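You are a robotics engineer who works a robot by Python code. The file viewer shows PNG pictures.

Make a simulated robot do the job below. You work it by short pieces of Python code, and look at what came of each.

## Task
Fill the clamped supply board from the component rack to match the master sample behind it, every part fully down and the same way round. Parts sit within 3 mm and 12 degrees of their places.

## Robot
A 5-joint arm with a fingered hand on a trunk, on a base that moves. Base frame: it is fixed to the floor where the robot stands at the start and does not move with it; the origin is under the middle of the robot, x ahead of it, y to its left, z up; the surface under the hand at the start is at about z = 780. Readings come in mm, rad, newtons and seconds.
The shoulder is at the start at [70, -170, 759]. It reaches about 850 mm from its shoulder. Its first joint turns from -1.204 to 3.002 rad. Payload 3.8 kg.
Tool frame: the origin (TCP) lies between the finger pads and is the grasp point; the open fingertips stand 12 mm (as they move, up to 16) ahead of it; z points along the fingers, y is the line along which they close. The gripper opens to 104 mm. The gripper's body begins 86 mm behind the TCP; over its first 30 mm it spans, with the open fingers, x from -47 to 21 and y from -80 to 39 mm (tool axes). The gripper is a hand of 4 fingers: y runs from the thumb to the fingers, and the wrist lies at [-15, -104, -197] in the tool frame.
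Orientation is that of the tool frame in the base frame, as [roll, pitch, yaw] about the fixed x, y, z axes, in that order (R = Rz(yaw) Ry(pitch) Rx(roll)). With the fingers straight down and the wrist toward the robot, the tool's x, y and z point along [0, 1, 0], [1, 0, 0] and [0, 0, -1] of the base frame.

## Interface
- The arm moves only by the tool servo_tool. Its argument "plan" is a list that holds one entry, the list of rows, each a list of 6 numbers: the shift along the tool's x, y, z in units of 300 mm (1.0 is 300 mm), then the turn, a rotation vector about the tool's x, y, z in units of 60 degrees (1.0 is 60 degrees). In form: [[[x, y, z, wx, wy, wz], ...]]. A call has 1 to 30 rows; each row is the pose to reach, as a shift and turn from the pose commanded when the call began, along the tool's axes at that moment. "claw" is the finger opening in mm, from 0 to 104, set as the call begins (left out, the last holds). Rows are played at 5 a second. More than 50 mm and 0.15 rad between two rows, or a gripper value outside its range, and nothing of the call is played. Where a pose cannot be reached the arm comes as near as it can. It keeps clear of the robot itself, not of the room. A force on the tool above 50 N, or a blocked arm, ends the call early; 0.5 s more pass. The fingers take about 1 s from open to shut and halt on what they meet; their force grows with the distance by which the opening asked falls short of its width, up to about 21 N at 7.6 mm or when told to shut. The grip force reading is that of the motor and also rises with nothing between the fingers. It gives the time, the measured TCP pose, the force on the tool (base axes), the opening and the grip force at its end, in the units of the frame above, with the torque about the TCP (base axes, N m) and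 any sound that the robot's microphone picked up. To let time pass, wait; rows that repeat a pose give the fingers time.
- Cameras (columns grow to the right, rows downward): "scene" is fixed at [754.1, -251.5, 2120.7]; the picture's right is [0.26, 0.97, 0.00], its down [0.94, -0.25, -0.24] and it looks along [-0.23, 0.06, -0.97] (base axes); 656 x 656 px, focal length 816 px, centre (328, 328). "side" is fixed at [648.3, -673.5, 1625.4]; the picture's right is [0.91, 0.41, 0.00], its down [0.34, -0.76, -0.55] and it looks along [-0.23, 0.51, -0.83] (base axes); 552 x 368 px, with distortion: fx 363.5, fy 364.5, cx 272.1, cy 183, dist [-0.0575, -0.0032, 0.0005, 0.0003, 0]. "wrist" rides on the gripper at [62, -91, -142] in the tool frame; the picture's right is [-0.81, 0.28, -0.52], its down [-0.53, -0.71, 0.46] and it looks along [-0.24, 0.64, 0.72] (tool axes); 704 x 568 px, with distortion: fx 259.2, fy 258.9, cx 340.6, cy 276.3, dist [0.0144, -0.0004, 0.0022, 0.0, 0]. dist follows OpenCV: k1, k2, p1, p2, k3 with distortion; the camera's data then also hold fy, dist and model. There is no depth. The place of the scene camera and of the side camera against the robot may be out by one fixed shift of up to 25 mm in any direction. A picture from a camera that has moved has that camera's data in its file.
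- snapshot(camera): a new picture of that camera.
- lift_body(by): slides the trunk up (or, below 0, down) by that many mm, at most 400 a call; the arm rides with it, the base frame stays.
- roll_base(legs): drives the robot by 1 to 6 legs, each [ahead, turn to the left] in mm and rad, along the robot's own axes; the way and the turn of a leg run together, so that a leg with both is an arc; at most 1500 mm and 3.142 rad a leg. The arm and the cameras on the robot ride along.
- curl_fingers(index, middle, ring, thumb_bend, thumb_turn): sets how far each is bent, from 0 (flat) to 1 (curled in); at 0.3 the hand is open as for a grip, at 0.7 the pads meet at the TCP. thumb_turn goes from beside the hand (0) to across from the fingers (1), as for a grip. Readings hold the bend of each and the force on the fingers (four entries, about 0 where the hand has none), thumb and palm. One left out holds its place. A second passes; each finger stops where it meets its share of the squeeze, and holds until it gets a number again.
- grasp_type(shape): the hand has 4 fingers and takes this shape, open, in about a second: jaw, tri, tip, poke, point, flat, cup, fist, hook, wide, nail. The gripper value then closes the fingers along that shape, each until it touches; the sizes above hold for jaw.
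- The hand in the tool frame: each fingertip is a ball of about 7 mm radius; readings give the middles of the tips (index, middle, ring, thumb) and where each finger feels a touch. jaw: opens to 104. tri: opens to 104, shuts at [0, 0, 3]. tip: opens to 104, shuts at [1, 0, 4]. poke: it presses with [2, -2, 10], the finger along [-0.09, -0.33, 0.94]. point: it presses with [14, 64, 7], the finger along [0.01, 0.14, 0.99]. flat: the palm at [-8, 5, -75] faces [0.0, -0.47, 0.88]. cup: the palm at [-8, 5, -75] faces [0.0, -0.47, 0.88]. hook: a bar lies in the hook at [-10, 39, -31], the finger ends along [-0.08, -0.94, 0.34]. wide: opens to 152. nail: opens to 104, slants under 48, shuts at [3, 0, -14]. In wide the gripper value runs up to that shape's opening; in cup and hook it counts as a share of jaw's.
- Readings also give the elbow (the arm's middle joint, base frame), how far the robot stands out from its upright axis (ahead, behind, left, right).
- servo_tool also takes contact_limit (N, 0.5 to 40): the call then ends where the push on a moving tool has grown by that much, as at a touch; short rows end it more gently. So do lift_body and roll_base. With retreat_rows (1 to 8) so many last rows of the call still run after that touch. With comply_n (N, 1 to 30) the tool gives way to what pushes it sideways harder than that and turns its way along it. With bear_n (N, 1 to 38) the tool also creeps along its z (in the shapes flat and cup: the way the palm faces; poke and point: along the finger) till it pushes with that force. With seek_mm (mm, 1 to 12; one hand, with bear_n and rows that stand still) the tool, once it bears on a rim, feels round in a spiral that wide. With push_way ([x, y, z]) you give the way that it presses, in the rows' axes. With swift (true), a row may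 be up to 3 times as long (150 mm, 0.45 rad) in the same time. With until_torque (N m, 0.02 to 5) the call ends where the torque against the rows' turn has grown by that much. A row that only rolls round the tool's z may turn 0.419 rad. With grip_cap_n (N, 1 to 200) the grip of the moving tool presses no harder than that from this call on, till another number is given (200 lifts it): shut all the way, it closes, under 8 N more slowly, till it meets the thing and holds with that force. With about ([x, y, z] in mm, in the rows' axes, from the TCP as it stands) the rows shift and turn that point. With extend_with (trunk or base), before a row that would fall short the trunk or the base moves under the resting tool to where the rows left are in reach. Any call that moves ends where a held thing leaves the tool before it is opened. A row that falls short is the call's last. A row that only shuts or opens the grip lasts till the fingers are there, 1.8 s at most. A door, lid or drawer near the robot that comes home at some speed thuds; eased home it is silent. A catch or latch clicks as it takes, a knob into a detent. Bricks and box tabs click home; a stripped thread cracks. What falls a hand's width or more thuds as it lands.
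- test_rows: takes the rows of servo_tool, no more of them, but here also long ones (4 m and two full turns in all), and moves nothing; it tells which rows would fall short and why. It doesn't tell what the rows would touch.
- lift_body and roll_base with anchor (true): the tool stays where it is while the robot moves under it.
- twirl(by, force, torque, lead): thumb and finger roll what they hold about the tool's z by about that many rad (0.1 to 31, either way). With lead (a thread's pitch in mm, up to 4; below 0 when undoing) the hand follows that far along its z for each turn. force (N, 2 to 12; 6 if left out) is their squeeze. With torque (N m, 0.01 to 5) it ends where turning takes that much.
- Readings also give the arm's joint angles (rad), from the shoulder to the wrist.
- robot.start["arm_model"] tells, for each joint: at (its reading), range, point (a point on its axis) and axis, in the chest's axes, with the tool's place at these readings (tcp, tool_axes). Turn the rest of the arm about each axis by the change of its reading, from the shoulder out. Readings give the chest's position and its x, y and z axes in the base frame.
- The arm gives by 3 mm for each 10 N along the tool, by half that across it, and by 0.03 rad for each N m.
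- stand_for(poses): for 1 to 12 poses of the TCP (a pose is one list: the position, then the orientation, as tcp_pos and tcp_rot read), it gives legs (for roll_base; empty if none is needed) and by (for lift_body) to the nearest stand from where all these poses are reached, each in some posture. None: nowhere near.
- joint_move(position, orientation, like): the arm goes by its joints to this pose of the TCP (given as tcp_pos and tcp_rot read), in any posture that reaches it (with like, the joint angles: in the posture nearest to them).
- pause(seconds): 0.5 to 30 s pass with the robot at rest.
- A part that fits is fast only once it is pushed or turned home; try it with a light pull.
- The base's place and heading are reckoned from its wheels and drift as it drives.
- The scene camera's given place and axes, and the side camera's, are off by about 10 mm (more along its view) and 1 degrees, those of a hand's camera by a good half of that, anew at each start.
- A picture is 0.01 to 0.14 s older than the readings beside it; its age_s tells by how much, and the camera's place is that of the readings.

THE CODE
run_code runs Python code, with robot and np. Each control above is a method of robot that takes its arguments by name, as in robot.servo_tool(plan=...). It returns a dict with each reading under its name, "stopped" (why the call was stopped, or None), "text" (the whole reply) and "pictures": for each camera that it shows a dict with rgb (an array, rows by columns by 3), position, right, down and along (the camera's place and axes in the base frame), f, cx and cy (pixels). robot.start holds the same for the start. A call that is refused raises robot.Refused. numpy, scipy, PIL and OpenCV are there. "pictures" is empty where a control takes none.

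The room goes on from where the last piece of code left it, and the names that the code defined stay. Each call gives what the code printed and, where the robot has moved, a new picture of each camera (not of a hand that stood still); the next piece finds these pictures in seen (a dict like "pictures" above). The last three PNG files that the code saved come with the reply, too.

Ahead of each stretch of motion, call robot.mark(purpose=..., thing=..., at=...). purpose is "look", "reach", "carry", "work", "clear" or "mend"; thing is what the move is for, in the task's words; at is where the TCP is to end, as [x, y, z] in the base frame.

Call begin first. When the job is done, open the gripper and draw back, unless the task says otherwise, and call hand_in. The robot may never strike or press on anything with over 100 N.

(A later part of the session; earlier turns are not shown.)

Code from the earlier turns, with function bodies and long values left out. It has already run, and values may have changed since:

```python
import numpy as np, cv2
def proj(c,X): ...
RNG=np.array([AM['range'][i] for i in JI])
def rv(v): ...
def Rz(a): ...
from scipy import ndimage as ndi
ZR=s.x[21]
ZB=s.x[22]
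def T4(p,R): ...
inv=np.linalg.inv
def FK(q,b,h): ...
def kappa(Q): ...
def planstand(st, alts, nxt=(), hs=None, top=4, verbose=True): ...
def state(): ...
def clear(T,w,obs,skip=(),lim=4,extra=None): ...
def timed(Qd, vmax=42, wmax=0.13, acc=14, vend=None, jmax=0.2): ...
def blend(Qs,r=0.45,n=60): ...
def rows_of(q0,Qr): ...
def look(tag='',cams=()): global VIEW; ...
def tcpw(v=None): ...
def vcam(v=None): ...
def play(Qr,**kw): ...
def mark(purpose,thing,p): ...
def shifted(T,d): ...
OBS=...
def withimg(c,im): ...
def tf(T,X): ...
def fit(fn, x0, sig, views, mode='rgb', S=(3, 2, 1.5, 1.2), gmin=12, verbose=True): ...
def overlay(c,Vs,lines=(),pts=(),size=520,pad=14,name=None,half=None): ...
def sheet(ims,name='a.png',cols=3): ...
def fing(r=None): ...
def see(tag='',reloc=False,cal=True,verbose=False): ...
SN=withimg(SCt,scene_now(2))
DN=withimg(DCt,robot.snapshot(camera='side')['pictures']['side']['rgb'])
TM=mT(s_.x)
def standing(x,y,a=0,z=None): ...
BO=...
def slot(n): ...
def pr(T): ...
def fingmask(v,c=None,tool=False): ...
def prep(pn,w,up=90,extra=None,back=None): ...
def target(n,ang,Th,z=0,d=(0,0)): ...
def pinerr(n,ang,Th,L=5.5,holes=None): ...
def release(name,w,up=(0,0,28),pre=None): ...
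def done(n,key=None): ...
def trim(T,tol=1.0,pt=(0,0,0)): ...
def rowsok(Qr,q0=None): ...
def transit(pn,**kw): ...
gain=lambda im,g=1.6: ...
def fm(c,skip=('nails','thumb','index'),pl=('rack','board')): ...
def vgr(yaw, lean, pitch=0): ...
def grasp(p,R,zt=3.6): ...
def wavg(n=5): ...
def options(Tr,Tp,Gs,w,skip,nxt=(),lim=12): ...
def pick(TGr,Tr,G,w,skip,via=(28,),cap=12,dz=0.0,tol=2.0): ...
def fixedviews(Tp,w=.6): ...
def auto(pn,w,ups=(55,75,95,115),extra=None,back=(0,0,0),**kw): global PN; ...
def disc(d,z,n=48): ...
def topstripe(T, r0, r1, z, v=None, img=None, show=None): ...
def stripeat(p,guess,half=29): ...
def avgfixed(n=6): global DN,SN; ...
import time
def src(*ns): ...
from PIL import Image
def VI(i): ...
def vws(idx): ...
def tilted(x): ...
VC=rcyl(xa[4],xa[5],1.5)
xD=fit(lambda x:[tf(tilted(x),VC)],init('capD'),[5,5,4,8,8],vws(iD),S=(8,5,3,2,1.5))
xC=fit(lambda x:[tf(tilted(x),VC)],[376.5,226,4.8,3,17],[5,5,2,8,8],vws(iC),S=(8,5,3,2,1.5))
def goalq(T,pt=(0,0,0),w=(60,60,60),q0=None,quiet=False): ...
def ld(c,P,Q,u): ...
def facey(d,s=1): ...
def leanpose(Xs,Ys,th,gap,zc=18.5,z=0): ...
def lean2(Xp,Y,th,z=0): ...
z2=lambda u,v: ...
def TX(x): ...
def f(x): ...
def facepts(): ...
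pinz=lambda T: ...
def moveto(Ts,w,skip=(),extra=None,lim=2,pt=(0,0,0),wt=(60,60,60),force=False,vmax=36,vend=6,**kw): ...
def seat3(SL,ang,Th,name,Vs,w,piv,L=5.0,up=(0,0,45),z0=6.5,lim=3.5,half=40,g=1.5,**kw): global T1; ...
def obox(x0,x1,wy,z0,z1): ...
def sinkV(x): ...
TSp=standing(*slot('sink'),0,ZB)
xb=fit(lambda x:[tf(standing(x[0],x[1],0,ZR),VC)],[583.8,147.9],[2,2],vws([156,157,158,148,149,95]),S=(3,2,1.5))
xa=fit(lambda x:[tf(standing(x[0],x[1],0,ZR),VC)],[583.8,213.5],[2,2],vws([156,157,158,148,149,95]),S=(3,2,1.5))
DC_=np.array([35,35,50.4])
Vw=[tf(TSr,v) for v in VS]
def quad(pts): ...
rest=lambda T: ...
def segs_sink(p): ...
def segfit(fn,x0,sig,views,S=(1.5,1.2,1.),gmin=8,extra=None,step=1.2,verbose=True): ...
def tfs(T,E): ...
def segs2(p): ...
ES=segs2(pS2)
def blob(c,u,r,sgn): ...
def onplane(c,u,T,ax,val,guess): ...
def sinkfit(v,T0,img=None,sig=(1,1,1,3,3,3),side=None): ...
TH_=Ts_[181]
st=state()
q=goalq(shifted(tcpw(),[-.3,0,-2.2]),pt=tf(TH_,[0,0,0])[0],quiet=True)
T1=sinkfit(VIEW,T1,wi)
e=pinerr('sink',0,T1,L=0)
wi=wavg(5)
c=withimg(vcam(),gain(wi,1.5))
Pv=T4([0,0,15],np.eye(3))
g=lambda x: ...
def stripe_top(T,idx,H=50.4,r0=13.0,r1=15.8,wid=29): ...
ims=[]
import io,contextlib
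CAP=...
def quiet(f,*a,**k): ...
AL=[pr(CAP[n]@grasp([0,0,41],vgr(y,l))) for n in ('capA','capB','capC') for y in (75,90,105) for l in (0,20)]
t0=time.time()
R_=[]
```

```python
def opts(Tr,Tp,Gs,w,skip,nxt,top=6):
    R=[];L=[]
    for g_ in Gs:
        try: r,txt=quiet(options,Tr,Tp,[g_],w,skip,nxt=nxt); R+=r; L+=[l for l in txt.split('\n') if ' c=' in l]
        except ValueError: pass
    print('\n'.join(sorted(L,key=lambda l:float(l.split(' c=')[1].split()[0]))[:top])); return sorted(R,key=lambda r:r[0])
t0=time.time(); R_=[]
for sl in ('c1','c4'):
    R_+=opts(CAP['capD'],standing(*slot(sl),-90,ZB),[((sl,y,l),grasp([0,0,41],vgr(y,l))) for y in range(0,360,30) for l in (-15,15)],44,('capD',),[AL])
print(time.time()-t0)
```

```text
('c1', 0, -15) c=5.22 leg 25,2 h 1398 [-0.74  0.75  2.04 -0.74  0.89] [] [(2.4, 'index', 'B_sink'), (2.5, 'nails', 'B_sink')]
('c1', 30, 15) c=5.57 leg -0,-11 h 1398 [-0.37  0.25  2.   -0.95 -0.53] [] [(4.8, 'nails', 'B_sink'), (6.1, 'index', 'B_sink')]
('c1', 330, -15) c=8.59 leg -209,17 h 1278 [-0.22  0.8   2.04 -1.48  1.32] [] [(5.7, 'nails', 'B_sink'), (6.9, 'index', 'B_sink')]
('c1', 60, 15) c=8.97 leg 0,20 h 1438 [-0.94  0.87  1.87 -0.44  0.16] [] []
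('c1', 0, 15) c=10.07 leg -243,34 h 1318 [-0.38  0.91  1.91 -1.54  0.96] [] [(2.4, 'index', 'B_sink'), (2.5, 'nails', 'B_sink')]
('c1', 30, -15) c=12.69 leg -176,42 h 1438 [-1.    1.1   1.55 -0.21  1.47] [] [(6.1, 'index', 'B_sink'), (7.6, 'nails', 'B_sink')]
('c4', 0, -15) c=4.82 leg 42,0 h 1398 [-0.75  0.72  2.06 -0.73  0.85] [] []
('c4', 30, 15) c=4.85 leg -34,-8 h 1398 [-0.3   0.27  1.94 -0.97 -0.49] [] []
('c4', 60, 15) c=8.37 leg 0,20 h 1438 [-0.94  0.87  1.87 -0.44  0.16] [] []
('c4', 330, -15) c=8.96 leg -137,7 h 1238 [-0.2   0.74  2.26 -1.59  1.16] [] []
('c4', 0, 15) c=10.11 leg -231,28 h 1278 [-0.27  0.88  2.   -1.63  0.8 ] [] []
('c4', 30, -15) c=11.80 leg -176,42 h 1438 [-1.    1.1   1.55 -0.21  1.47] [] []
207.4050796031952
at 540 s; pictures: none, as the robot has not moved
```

```python
R_=opts(CAP['capD'],standing(*slot('c4'),-90,ZB),[(('c4',y,l),grasp([0,0,41],vgr(y,l))) for y in (-10,0,10,20,30) for l in (-15,-5,5,15)],44,('capD',),[AL],top=8)
for r in R_[:3]:
    print(r[1],'tool axes at pick',(CAP['capD']@r[2])[:3,1:3].T.round(2).tolist()); planstand(r[3]['st'],[pr(standing(*slot('c4'),-90,ZB)@r[2])],[AL],top=1)
```

```text
('c4', 20, 5) c=4.28 leg 0,1 h 1398 [-0.56  0.56  2.04 -0.93  0.19] [] []
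('c4', 10, -5) c=4.42 leg 44,-0 h 1398 [-0.71  0.66  2.09 -0.83  0.53] [] []
('c4', -10, -15) c=4.57 leg -0,-7 h 1398 [-0.47  0.46  2.   -0.89  0.59] [] []
('c4', 0, -15) c=4.82 leg 42,0 h 1398 [-0.75  0.72  2.06 -0.73  0.85] [] []
('c4', 30, 15) c=4.85 leg -34,-8 h 1398 [-0.3   0.27  1.94 -0.97 -0.49] [] []
('c4', 30, 5) c=4.93 leg 84,0 h 1398 [-0.83  0.7   2.13 -0.75  0.21] [] []
('c4', 0, -5) c=4.95 leg -128,4 h 1398 [-0.2   0.47  1.79 -1.04  0.44] [] []
('c4', 10, 5) c=5.65 leg -133,12 h 1358 [-0.32  0.64  1.96 -1.19  0.45] [] []
('c4', 20, 5) tool axes at pick [[0.45, 0.89, -0.09], [0.29, -0.24, -0.93]]
c=3.01 alt0 leg -34,-19.9 base -95,-4,37 h 1398 q [ 0.07  0.62  1.23 -1.53  1.72] k 2.0 kz 1.2 e 0.00 detour 50
('c4', 10, -5) tool axes at pick [[0.59, 0.8, -0.04], [0.15, -0.16, -0.98]]
c=3.04 alt0 leg 0,-25.3 base -47,57,30 h 1398 q [-0.09  0.63  1.42 -1.49  1.96] k 1.9 kz 1.2 e 0.00 detour 46
('c4', -10, -15) tool axes at pick [[0.82, 0.57, 0.06], [0.07, 0.0, -1.0]]
c=2.75 alt0 leg -0,-12.5 base -72,21,37 h 1398 q [-0.05  0.62  1.34 -1.6   2.41] k 2.0 kz 1.3 e 0.00 detour 12
at 540 s; pictures: none, as the robot has not moved
```

```python
c_,lab,GD,pn=R_[0]; TG=CAP['capD']@GD
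mark('reach','large capacitor',TG[:3,3])
auto(pn,46,claw=46,back=(0,0,20))
avgfixed(); Vw=[tf(CAP['capD'],VC)]; sheet([overlay(SN,Vw,half=34),overlay(withimg(vcam(),gain(VIEW['c']['rgb'],1.4)),Vw,half=70)],cols=2)
```

```text
rows 19 dh 0 arm path ({}, (189, 'capD')) min sv 0.24 drive ({}, (209, 'capD'), -72) end [384.  90. 929.] []
t=542.3 stop=None tcp [ 560.  -378.9  894.4] F [0.3, -0.9, -0.6] w 44.2 g 0.1 h 1398.5 q [-1.06  1.16  0.8   0.27  1.73] [('out of reach, approached as far as the arm can', "row 6 (row 6: the arm can't take that pose from this posture; short by 45.0 mm and 0.105 rad)"), ('stops so far', '1, the hardest at 52 N')]
Traceback (most recent call last):
  File "code314", line 3, in <module>
    auto(pn,46,claw=46,back=(0,0,20))
    ~~~~^^^^^^^^^^^^^^^^^^^^^^^^^^^^^
AssertionError: arm fell short
at 542 s; pictures: scene, wrist, side
```

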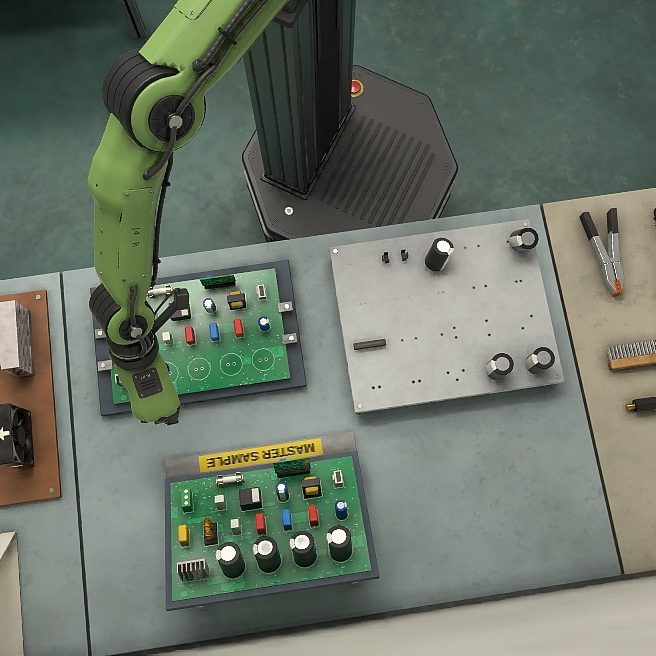

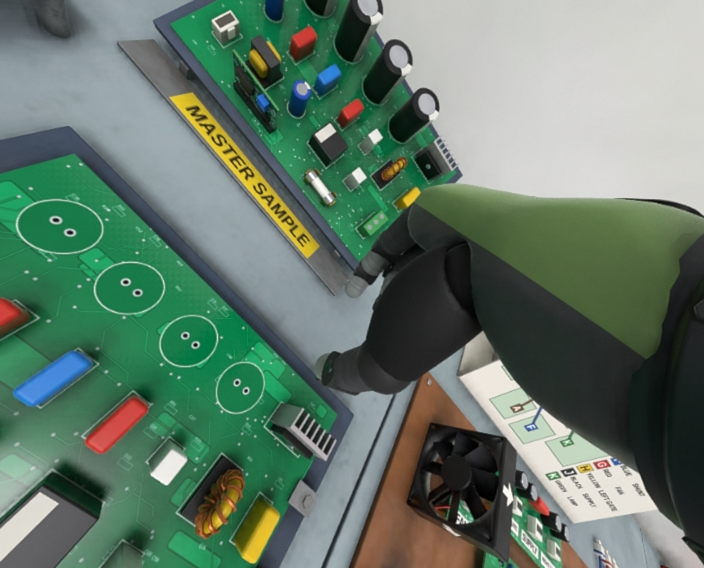

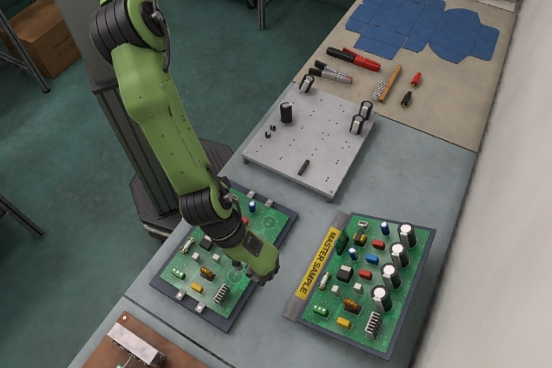

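```python
see('stopped short'); src('rowsok','safepath','hoverq'); print(prep(pn,46,up=55,back=[0,0,0])); Q=pn['Qr']; st=state()
for q in Q: print(q.round(2),FK(q,st[:3],st[3])[:3,3].round(),kappa(q[None])[2].round(2))
print(robot.test_rows(plan=[np.round(rows_of(st[4:],Q),6).tolist()])['text'])
```

```text
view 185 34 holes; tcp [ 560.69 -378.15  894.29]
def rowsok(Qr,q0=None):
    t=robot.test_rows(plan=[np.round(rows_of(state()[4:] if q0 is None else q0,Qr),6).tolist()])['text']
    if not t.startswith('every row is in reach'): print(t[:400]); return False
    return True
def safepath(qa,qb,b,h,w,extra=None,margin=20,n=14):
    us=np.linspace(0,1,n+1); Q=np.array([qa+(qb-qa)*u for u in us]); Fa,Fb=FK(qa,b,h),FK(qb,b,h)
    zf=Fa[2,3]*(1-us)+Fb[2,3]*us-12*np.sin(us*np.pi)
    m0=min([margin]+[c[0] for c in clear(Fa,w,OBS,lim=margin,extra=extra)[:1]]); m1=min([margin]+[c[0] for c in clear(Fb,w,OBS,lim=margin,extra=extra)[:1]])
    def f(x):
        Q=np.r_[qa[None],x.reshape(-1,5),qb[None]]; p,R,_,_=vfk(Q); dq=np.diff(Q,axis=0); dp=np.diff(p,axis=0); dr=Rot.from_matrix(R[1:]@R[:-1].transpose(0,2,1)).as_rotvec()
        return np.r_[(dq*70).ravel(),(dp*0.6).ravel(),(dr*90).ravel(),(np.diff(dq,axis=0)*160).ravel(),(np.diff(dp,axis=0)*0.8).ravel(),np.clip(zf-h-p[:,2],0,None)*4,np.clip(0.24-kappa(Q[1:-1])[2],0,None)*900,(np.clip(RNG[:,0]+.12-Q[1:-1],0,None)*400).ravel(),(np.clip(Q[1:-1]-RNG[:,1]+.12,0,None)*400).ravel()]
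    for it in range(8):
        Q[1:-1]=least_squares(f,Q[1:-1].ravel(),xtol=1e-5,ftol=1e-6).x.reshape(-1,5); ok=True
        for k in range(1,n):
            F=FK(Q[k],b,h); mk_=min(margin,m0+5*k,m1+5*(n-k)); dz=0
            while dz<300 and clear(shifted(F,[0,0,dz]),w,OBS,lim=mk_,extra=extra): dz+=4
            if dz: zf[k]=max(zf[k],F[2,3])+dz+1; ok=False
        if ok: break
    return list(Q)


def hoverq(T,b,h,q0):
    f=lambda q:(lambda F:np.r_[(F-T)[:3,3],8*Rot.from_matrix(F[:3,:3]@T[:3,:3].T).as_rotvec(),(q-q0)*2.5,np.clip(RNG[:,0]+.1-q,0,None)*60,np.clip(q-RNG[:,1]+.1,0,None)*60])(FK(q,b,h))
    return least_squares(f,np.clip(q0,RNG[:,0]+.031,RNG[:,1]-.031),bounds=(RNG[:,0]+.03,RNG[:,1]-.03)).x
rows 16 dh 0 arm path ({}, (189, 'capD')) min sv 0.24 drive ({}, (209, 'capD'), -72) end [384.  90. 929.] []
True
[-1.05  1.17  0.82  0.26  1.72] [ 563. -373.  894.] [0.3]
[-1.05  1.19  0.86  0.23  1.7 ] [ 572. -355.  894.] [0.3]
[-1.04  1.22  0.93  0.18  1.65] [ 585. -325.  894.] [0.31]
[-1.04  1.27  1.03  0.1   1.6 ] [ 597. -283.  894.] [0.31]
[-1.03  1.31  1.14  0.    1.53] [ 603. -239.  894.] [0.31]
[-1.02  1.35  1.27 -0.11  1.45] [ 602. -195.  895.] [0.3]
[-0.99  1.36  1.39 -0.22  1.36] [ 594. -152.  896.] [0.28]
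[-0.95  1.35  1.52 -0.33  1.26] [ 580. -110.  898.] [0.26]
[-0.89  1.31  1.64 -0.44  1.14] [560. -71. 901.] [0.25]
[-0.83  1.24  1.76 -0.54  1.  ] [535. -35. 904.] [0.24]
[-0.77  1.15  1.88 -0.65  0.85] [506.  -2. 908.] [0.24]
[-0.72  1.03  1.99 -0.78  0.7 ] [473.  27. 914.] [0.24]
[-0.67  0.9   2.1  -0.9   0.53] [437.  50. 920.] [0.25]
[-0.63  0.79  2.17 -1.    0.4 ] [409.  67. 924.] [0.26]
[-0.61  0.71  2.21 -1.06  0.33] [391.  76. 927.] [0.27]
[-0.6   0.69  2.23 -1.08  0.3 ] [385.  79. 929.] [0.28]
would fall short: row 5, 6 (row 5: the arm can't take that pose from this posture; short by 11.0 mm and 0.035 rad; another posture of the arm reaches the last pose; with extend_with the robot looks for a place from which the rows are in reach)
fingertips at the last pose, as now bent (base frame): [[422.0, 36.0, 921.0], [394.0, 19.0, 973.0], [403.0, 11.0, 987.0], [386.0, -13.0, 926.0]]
at 542 s; pictures: scene, wrist, side
```

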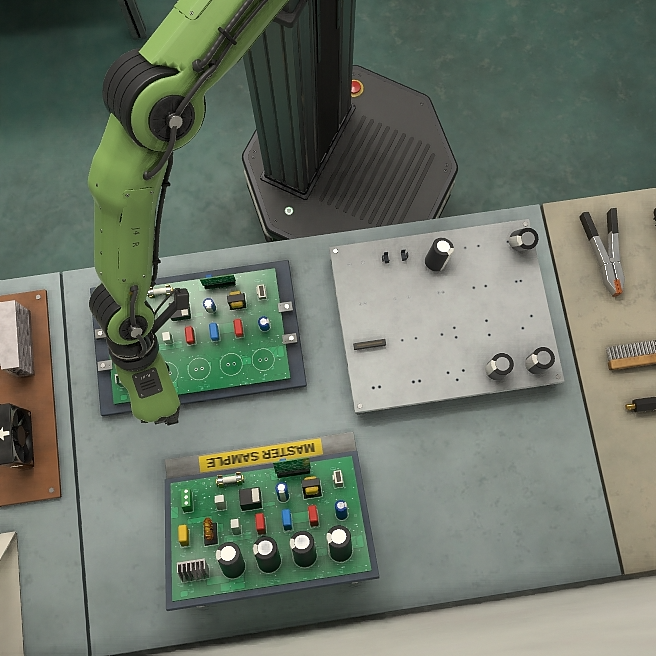

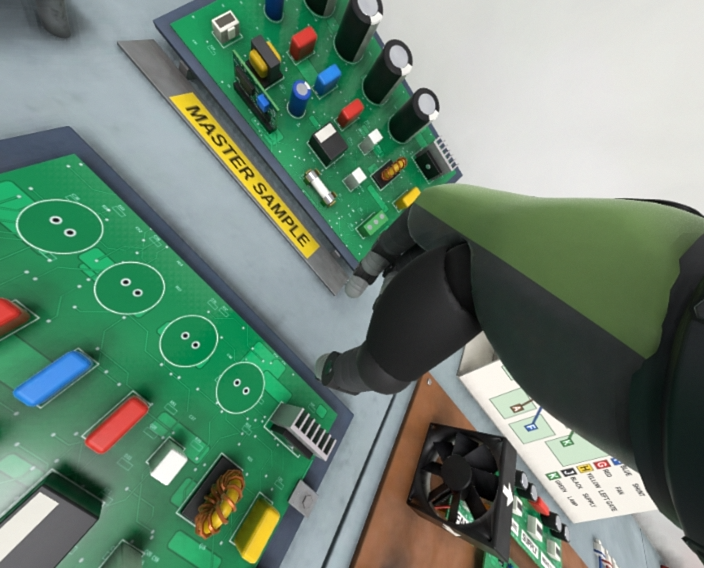

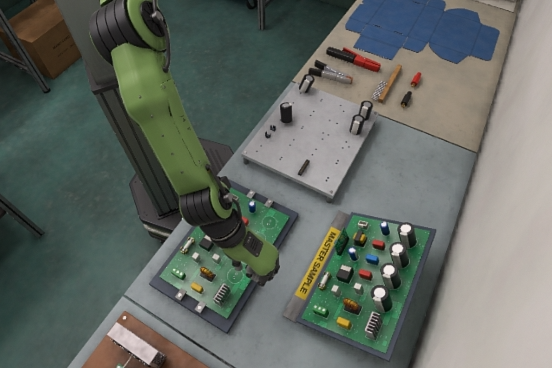

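```python
R0=RNG.copy(); okp=False
for lo,hi2 in ((-1.04,1.3),(-.98,1.25),(-.9,1.2),(-1.04,2.5)):
    RNG[0,0]=lo; RNG[1,1]=hi2
    try: r=prep(pn,46,up=55,back=[0,0,0])
    finally: RNG[:]=R0
    Q=pn['Qr']; print(np.array([np.r_[q,FK(q,st[:3],st[3])[:3,3]] for q in Q[::3]]).round(2))
    if r and len(Q)<=30 and rowsok(Q): okp=True; break
print(okp,lo,hi2,len(Q))
```

```text
rows 17 dh 0 arm path ({}, (180, 'capD')) min sv 0.24 drive ({}, (209, 'capD'), -72) end [384.  90. 929.] []
[[  -1.04    1.16    0.81    0.26    1.72  564.72 -374.62  893.78]
 [  -0.88    1.18    0.93    0.      1.51  626.67 -302.6   892.97]
 [  -0.75    1.18    1.31   -0.45    1.18  635.65 -174.65  895.52]
 [  -0.67    1.1     1.7    -0.78    0.88  569.    -62.58  903.22]
 [  -0.63    0.92    2.03   -0.99    0.57  470.08   23.08  915.89]
 [  -0.61    0.71    2.21   -1.07    0.32  390.95   75.54  927.38]]
True -1.04 1.3 17
at 542 s; pictures: scene, wrist, side
```

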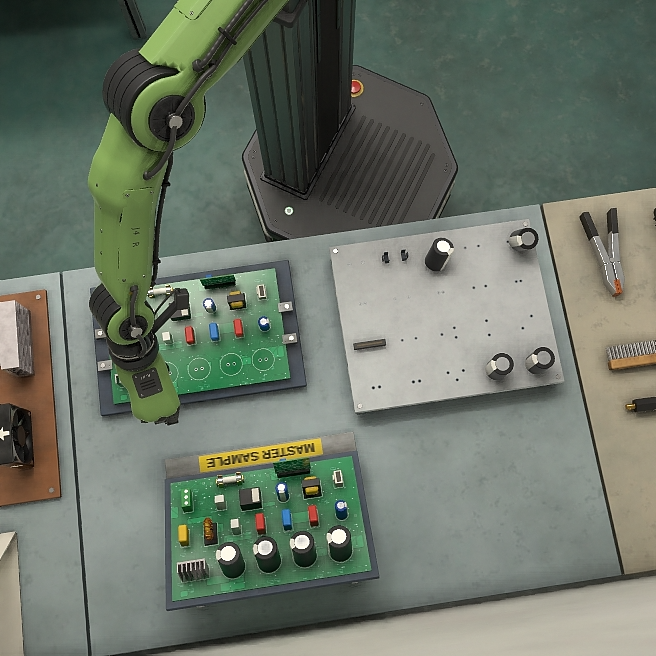

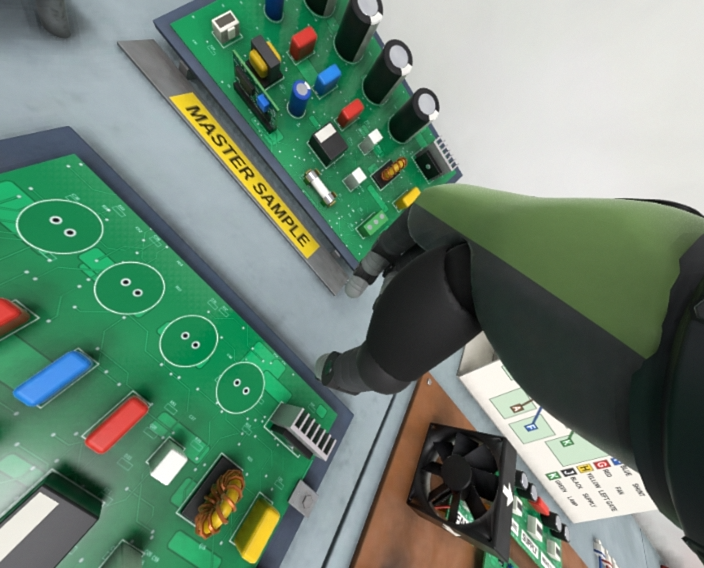

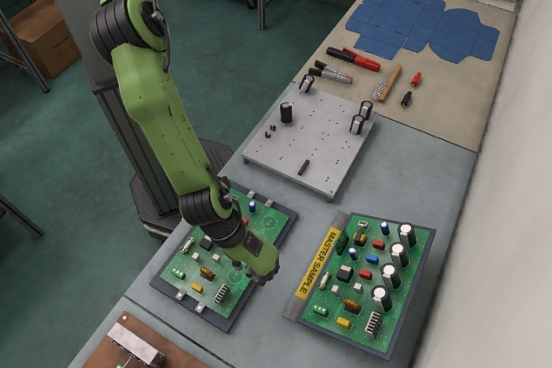

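```python
cl=sorted([c for q in Q for c in clear(FK(q,st[:3],st[3]),46,OBS,lim=60)])[:4]; print(cl); assert not cl or cl[0][0]>25
PN=pn; transit(pn); trim(pn['T'])
avgfixed(); Vw=[tf(CAP['capD'],VC)]; sheet([overlay(SN,Vw,half=34),overlay(withimg(vcam(),gain(VIEW['c']['rgb'],1.4)),Vw,half=70)],cols=2)
```

```text
[(np.float64(30.8), 'nails', 'm_card'), (np.float64(31.9), 'nails', 'capD'), (np.float64(33.0), 'index', 'capD'), (np.float64(33.3), 'index', 'm_card')]
t=546.2 stop=None tcp [390.4  81.5 927.4] F [0.8, 0.2, 0.5] w 44.2 g 0.2 h 1398.5 q [-0.6   0.7   2.22 -1.07  0.3 ] [('stops so far', '1, the hardest at 52 N')]
t=546.9 stop=None tcp [388.5  92.2 926.1] F [-0.2, -0.3, 0.3] w 44.2 g 0.1 h 1397.8 q [-0.6   0.7   2.22 -1.07  0.31] [('stops so far', '1, the hardest at 52 N')]
base [-71.3  22.6] 57.08
relocate score 10.5/15 shift [-2.    0.25] deg 0.0
view 186 12 holes; tcp [390.44  92.15 926.82]
stand [-69.  22.] 57.1 planned [-72.  21.] 57.1
residual [-0.   0.2  0.1]
at 547 s; pictures: scene, wrist, side, a.png
```

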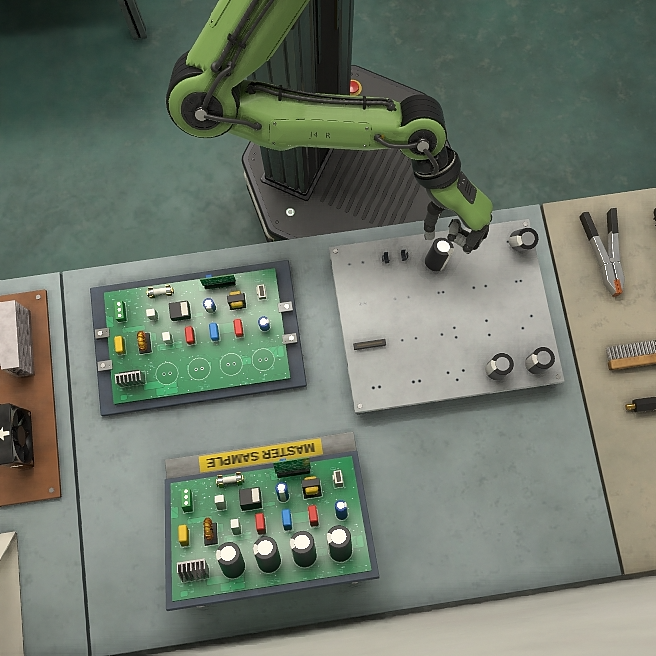

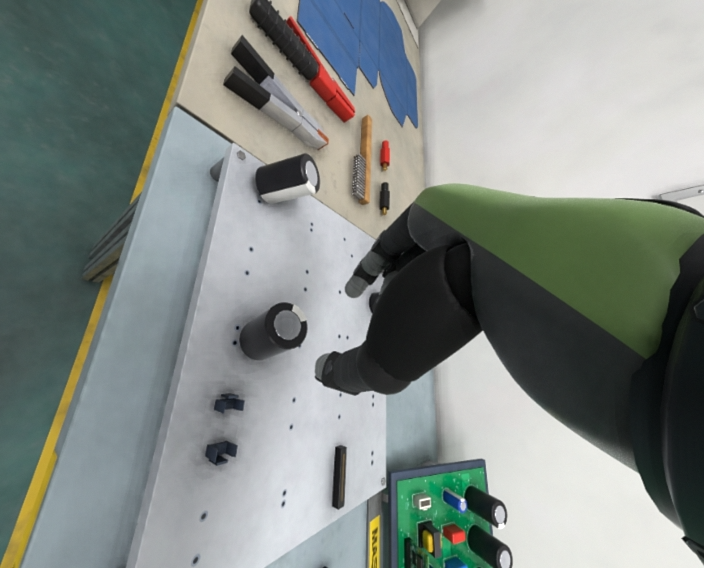

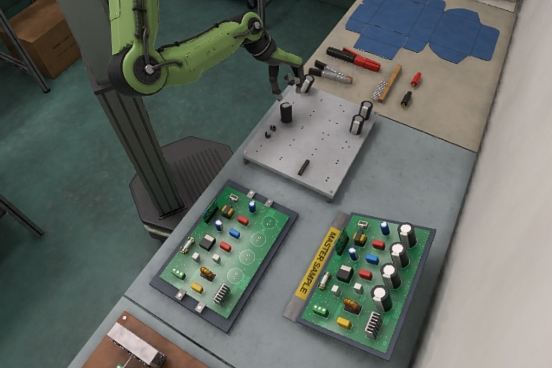

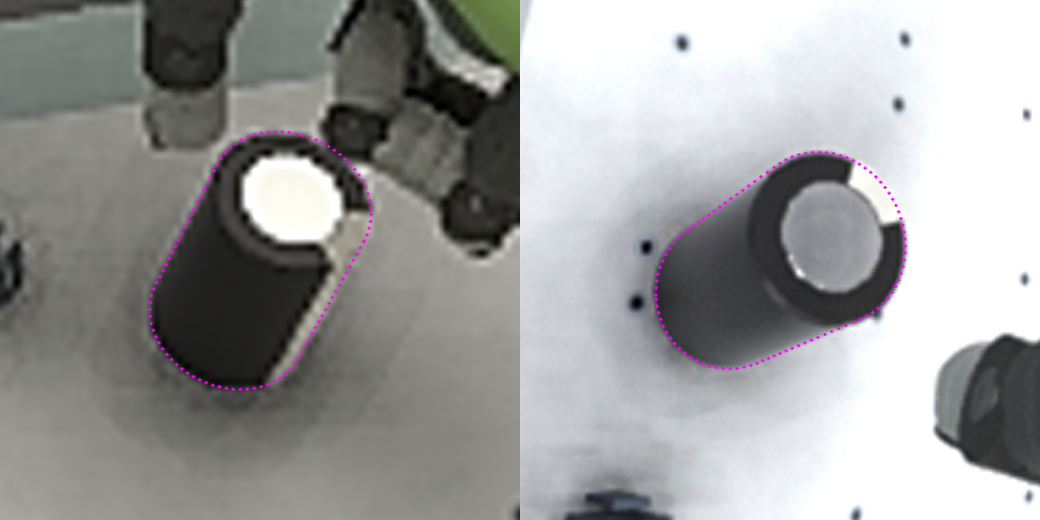

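```python
pick(TG,CAP['capD'],GD,45,skip=(),via=(24,),cap=14)
TH_=inv(tcpw())@CAP['capD']
def capseg(): pass
HC=50.4; DISC=disc(21.6,HC+.05); RIM=disc(33.0,HC)
def capfit(T0,sig=(1.2,1.2,1,3,3),wf=(.5,.3),S=(3,2,1.5,1.2),show=True,g_=1.7,half=58,usetips=True):
    avgfixed(); wi=wavg(5); Tw=tcpw(); Pv=T4([0,0,41],np.eye(3)); g=lambda x:T0@Pv@T4(x[:3],rv(np.radians([x[3],x[4],0])))@inv(Pv)
    S0,D0=SN,DN; fv=fixedviews(Tw@T0@Pv); cw=withimg(vcam(),gain(wi,g_)); vs=[(cw,fingmask(VIEW),1)]+[(withimg(c0,gain(c0['rgb'],1.4)),m,w) for c0,(c,m,_),w in zip((S0,D0),fv,wf) if w>0]
    tp=VIEW['tips']; m=(tp[0]+tp[3])/2; ey=(tp[0]-tp[3])/np.linalg.norm(tp[0]-tp[3])
    def ex(x):
        T=g(x); p=tf(inv(T),m)[0]; return np.repeat([(p[:2]@(T[:3,:3].T@ey)[:2]+.55)/.7/3],9)
    x=fitn(lambda x:[tf(Tw@g(x),v) for v in (VC,DISC)],np.zeros(5),sig,vs,S=S,gmin=8,extra=ex if usetips else None); T=g(x)
    ph=np.radians(np.arange(360.)); res=[]
    for c,mm,w in vs:
        p=0; bad=0
        for r in np.linspace(12.6,15.4,4):
            u=proj(c,tf(Tw@T,np.c_[r*np.cos(ph),r*np.sin(ph),np.full(360,HC)])); p=p+ndi.map_coordinates(c['rgb'][...,0].astype(float),[u[:,1],u[:,0]],order=3)/4; bad=bad+mm[u[:,1].round().astype(int),u[:,0].round().astype(int)]
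        s=stripeat(p,0); res.append(((s[0]+180)%360-180,(s[1]+180)%360-180,s[2],s[3],int(bad[int(s[0]-29)%360]>0),int(bad[int(s[1]+29)%360]>0)))
    print('stripe (edge a, edge b, contrasts, hidden)',res,'tips',tf(inv(T),tp[[0,3]]).round(1).tolist())
    if show: capshow(T,wi,half=half,g=g_)
    return T,res
def capshow(T,wi=None,half=58,g=1.7):
    Tp=tcpw()@T; L=[tf(Tp,[[11*np.cos(a_),11*np.sin(a_),HC],[17.5*np.cos(a_),17.5*np.sin(a_),HC],[17.5*np.cos(a_),17.5*np.sin(a_),0]]) for a_ in np.radians([-29,29])]; Vw=[tf(Tp,VC),tf(Tp,DISC)]
    sheet([overlay(withimg(vcam(),gain(wavg(3) if wi is None else wi,g)),Vw,lines=L,half=half,size=540),overlay(withimg(SN,gain(SN['rgb'],1.4)),Vw,lines=L,half=22,size=540),overlay(withimg(DN,gain(DN['rgb'],1.6)),Vw,lines=L,half=20,size=540)])
xd=fit(lambda x:[tf(CAP['capD'],disc(x[0],x[1]))],[21.6,50.45],[2,1],vws([141,143,186,111]),S=(3,2,1.5)); DISC=disc(xd[0],xd[1])
T1,rs=capfit(TH_)
```

```text
near {}
goal err [0. 0. 0.] deg [-0.   0.1  0. ] q [-0.57  0.57  2.05 -0.93  0.19]
t=550.0 stop=None tcp [385.3  89.2 873.2] F [0.7, 1.7, 0.0] w 44.2 g 0.0 h 1399.3 q [-0.57  0.56  2.05 -0.93  0.19] [('stops so far', '1, the hardest at 52 N')]
  ff [0.1, 0.0, 0.1, 0.1, 0.1, 0.1] tips [0.0, 30.4, 4.1] [-0.4, -30.2, 2.9] touch None meanF None
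view 187 11 holes; tcp [384.24  89.31 873.61]
grasp off [-0.28 -0.75 -0.34] [0.2 0.  0.1]
t=551.9 stop=None tcp [385.3  89.1 873.3] F [0.3, -0.7, -0.7] w 28.4 g 13.6 h 1399.3 q [-0.57  0.57  2.05 -0.93  0.19] [('stops so far', '1, the hardest at 52 N')]
  ff [13.3, 0.0, 0.0, 0.1, 13.3, 0.0] tips [1.0, 21.4, 4.5] [-0.5, -22.4, 2.9] touch [[1.1, 16.8, 3.2], None, None, [-0.1, -16.7, 3.0]] meanF [0.16, 0.03, -0.09]
view 188 12 holes; tcp [384.44  89.29 873.63]
tips [[394.5, 107.6, 40.6], [375.7, 68.5, 46.7]]
fit [21.88 49.85] +- [0.03 0.01] n 450 med 0.24
fit [0.26 0.04 0.02 0.67 1.59] +- [0.13 0.05 0.16 0.1  0.13] n 436 med 0.05
stripe (edge a, edge b, contrasts, hidden) [(5.0, 5.0, 143, 155, 0, 0), (5.0, -6.0, 104, 29, 0, 1), (2.0, 8.0, 17, 20, 0, 0)] tips [[19.4, 7.3, 40.1], [-21.3, -9.0, 40.8]]
at 552 s; pictures: scene, wrist, side, a.png
```

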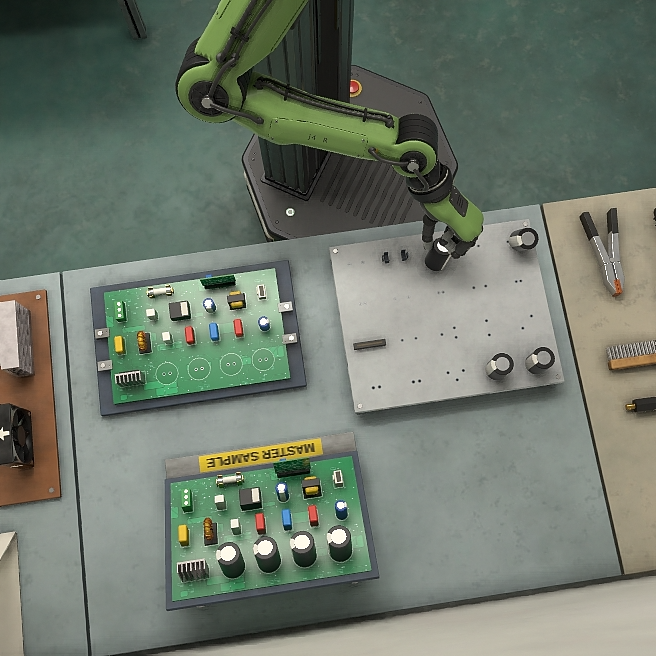

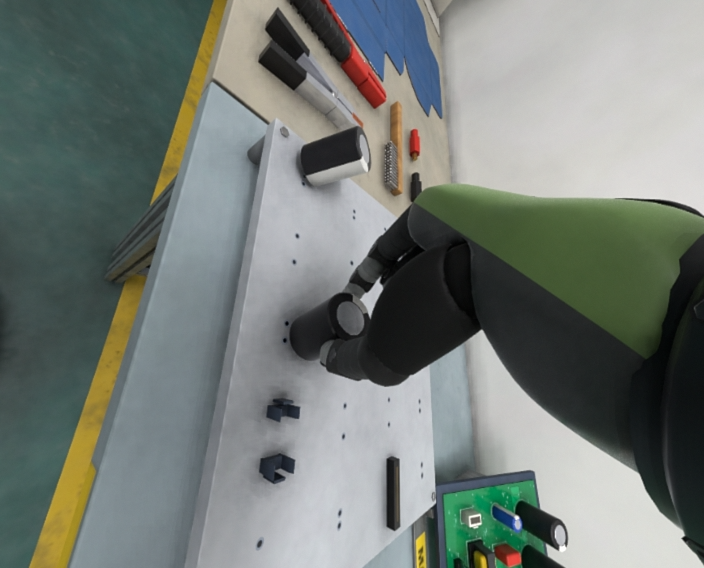

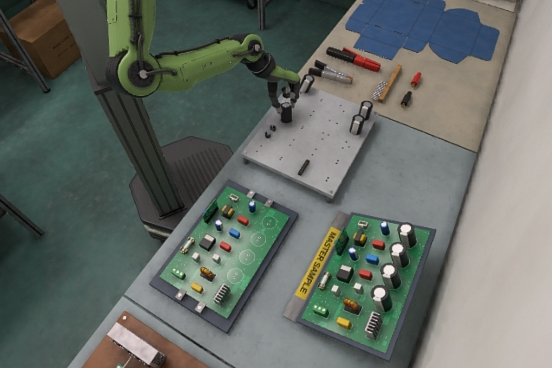

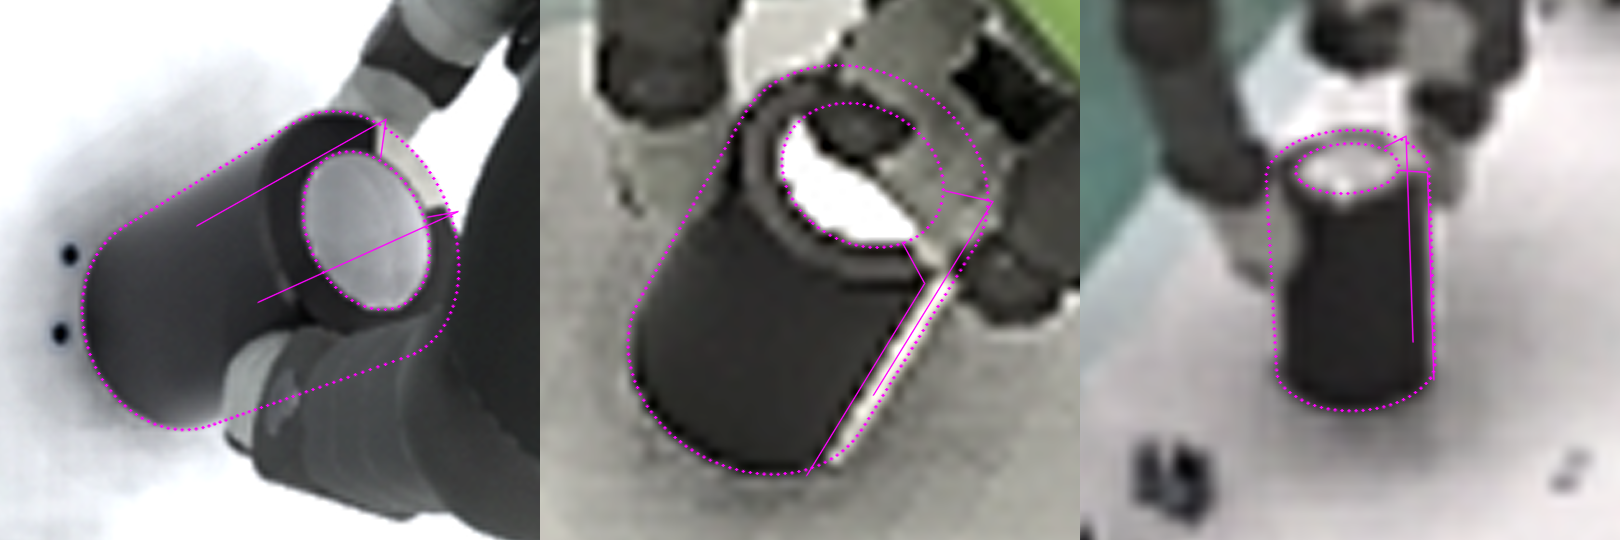

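```python
def turned(T,a): return T@T4([0,0,0],Rz(np.radians(a)))
def capsph(Th): o=np.array([(0,0,z,17.5) for z in (11,20,28,35)]); return np.c_[tf(Th,o[:,:3]),o[:,3]]
TH_=turned(T1,5); OBS.pop('capD',None); HS_=capsph(TH_)
Tt=target('c4',-90,TH_,0); print(fm(clear(Tt,44,OBS,lim=12)))
pl=planstand(state(),[pr(Tt)],[AL],top=3)
def carry(pn,w,extra,name,tries=((45,65),(45,85),(25,85),(25,105),(25,125)),devmax=.8):
    global PN
    st=state(); F0=FK(st[4:],st[:3],st[3])[:3,3]
    for bk,up in tries:
        if prep(pn,w,up=up,extra=extra,back=[0,0,bk]):
            P=np.array([FK(q,st[:3],st[3])[:3,3]-F0 for q in pn['Qr']]); P=np.r_[[[0,0,0]],P]
            k=np.argmax(P[:,2]>6); dev=np.linalg.norm((P[k-1]+(P[k]-P[k-1])*(6-P[k-1,2])/(P[k,2]-P[k-1,2]))[:2]) if pn['dh']<8 else 0; print('sideways at 6 mm',round(dev,2))
            if dev<devmax and rowsok(pn['Qr'][:30]): break
    else: raise Exception('no carry')
    mark('carry',name,pn['T'][:3,3]); PN=pn; transit(pn); trim(pn['T']); fing()
carry(pl[0],30,HS_,'large capacitor',devmax=2)
T1,rs=capfit(TH_,sig=(1.2,1.2,1,5,5),S=(5,3,2,1.5,1.2))
```

```text
[]
c=3.32 alt0 leg -29,-16.0 base -89,-2,41 h 1439 q [ 0.08  0.61  1.02 -1.44  1.83] k 2.0 kz 1.4 e 0.00 detour 31
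c=3.47 alt0 leg -0,-21.4 base -70,21,36 h 1399 q [ 0.03  0.62  1.26 -1.59  1.78] k 2.0 kz 1.2 e 0.00 detour 34
c=3.95 alt0 leg -107,-12.0 base -137,-63,45 h 1399 q [ 0.21  0.63  0.98 -1.55  1.81] k 2.2 kz 1.3 e 0.00 detour 87
rows 19 dh 40 arm path ({}, (180, 'capB')) min sv 0.37 drive ({}, (180, 'capB'), -70) end [ 508. -221.  910.] []
sideways at 6 mm 0
t=553.0 stop=None tcp [384.3  88.9 914.6] F [0.0, 0.3, 0.0] w 28.4 g 14.3 h 1438.2 q [-0.57  0.57  2.05 -0.93  0.2 ] [('stops so far', '1, the hardest at 52 N')]
t=557.1 stop=None tcp [563.4 -25.3 907.6] F [0.9, 0.0, -1.2] w 27.8 g 13.8 h 1438.1 q [ 0.02  0.68  1.28 -1.71  1.83] [('stops so far', '1, the hardest at 52 N')]
t=558.8 stop=None tcp [ 509.3 -213.   908.5] F [-0.4, -0.3, -0.2] w 27.8 g 13.8 h 1436.1 q [ 0.02  0.68  1.28 -1.71  1.83] [('stops so far', '1, the hardest at 52 N')]
base [-89.   -0.6] 41.89
relocate score 4.5/8 shift [3.25 4.  ] deg 0.75
view 189 19 holes; tcp [ 507.32 -216.98  907.96]
stand [-89.   2.] 41.2 planned [-89.  -2.] 41.1
residual [-0.6 -0.1  0. ]
  ff [13.1, 0.1, 0.0, 0.1, 13.3, 0.1] tips [0.9, 20.9, 3.3] [1.0, -22.3, 2.8] touch [[2.3, 17.0, 3.9], None, None, [1.0, -16.6, 3.1]] meanF None
fit [-0.96  0.83  0.89  0.94 -0.4 ] +- [0.24 0.08 0.3  0.12 0.17] n 377 med 0.04
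stripe (edge a, edge b, contrasts, hidden) [(-1.0, -1.0, 171, 147, 1, 0), (-23.0, -8.0, 1, 14, 1, 1), (23.0, 5.0, 18, 2, 1, 1)] tips [[20.4, 4.6, 40.2], [-21.4, -6.5, 40.1]]
at 559 s; pictures: scene, wrist, side, a.png
```

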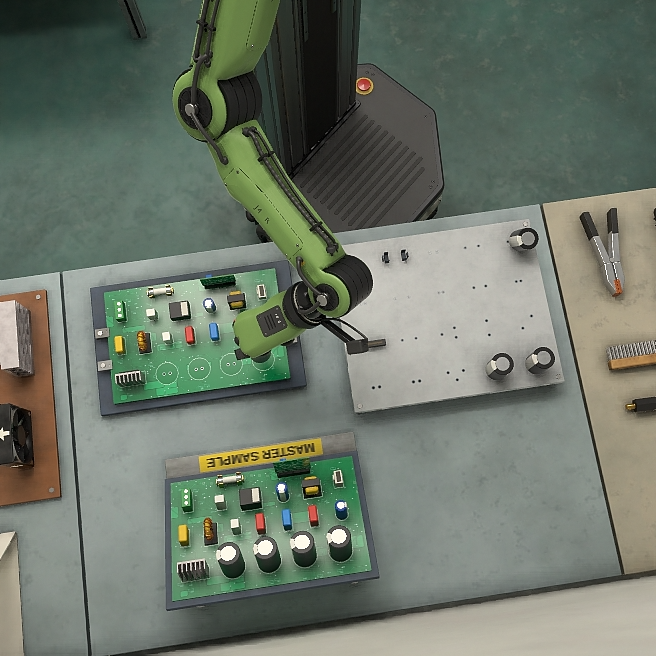

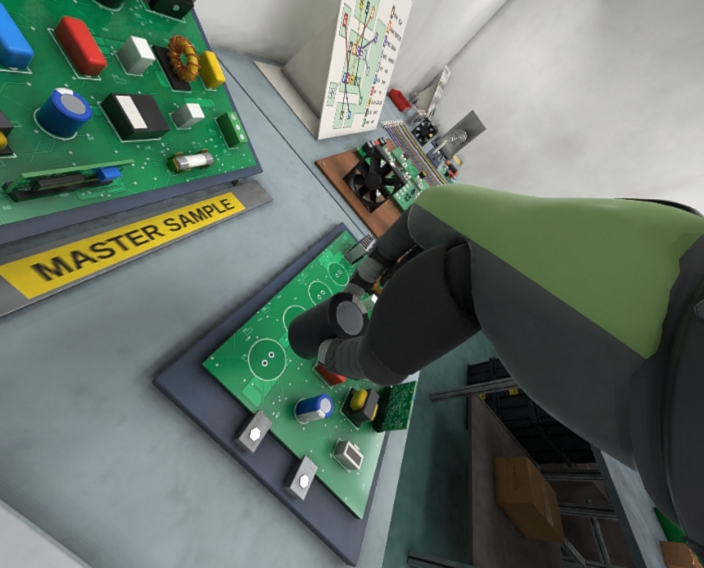

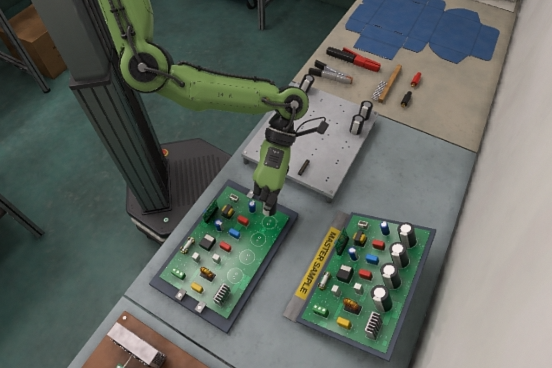

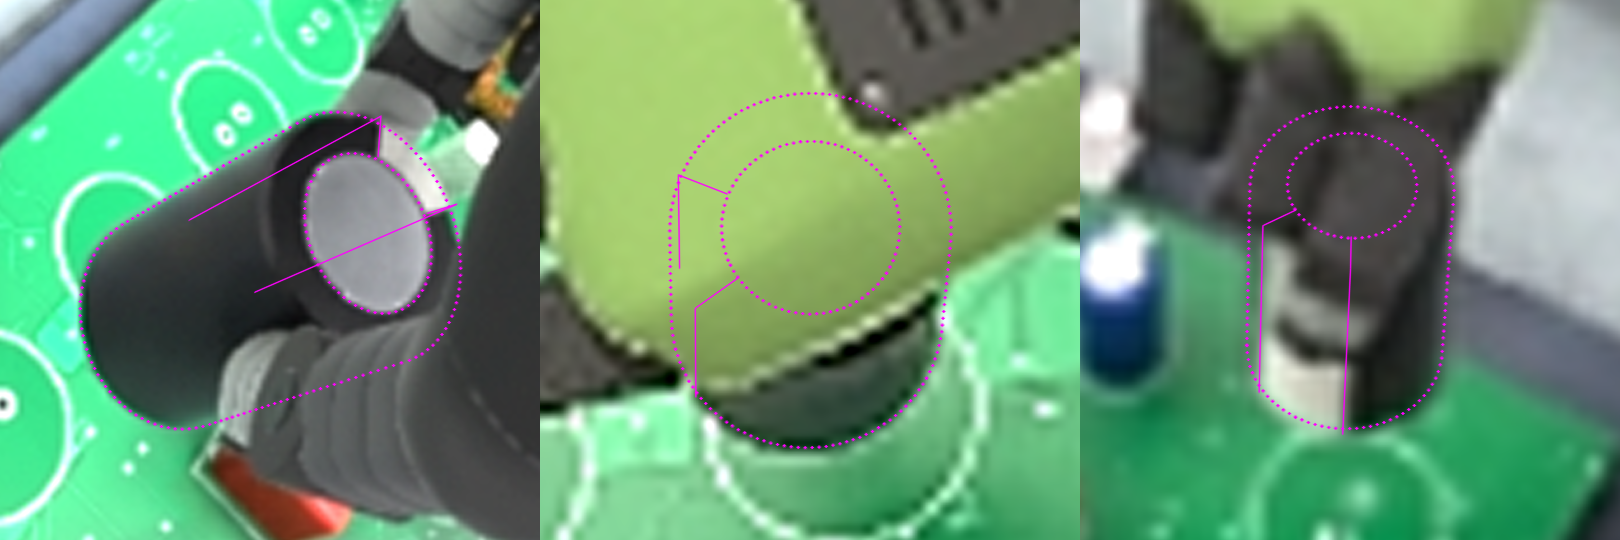

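```python
TH_=turned(T1,-1); PP=tf(TH_,[0,0,-4])[0]; HS_=capsph(TH_)
moveto([target('c4',-90,TH_,32),target('c4',-90,TH_,8.5)],30,pt=PP,skip=('board',),extra=HS_,vmax=24,vend=4)
see('c4 hover'); T1,rs=capfit(TH_,sig=(.6,.6,.6,2,2),S=(2,1.5,1.2),half=66); pinerr('c4',-90,T1,L=5)
```

```text
view 190 19 holes; tcp [ 507.32 -216.98  907.97]
ori err [-1.7 -0.2  0.1] pos err [ 0.1  0.1 -0. ] near {}
t=560.4 stop=None tcp [ 506.  -220.6  851.4] F [-0.8, 1.3, -0.6] w 27.8 g 14.3 h 1436.1 q [ 0.06  0.62  1.07 -1.48  1.82] [('stops so far', '1, the hardest at 52 N')]
view 191 9 holes; tcp [ 507.24 -220.77  852.08]
fit [-0.43  0.11  0.6   0.21  0.03] +- [0.21 0.08 0.27 0.14 0.17] n 366 med 0.05
stripe (edge a, edge b, contrasts, hidden) [(1.0, 1.0, 173, 148, 1, 0), (-25.0, -13.0, 3, 11, 1, 1), (30.0, -11.0, 19, 4, 1, 1)] tips [[20.7, 4.8, 39.6], [-20.8, -7.0, 39.5]]
pin tips vs holes [[0.69, 0.28, 3.8], [0.7, 0.28, 4.11]] tilt/yaw [-1.8 -0.4  0.1]
at 560 s; pictures: scene, wrist, side, a.png
```

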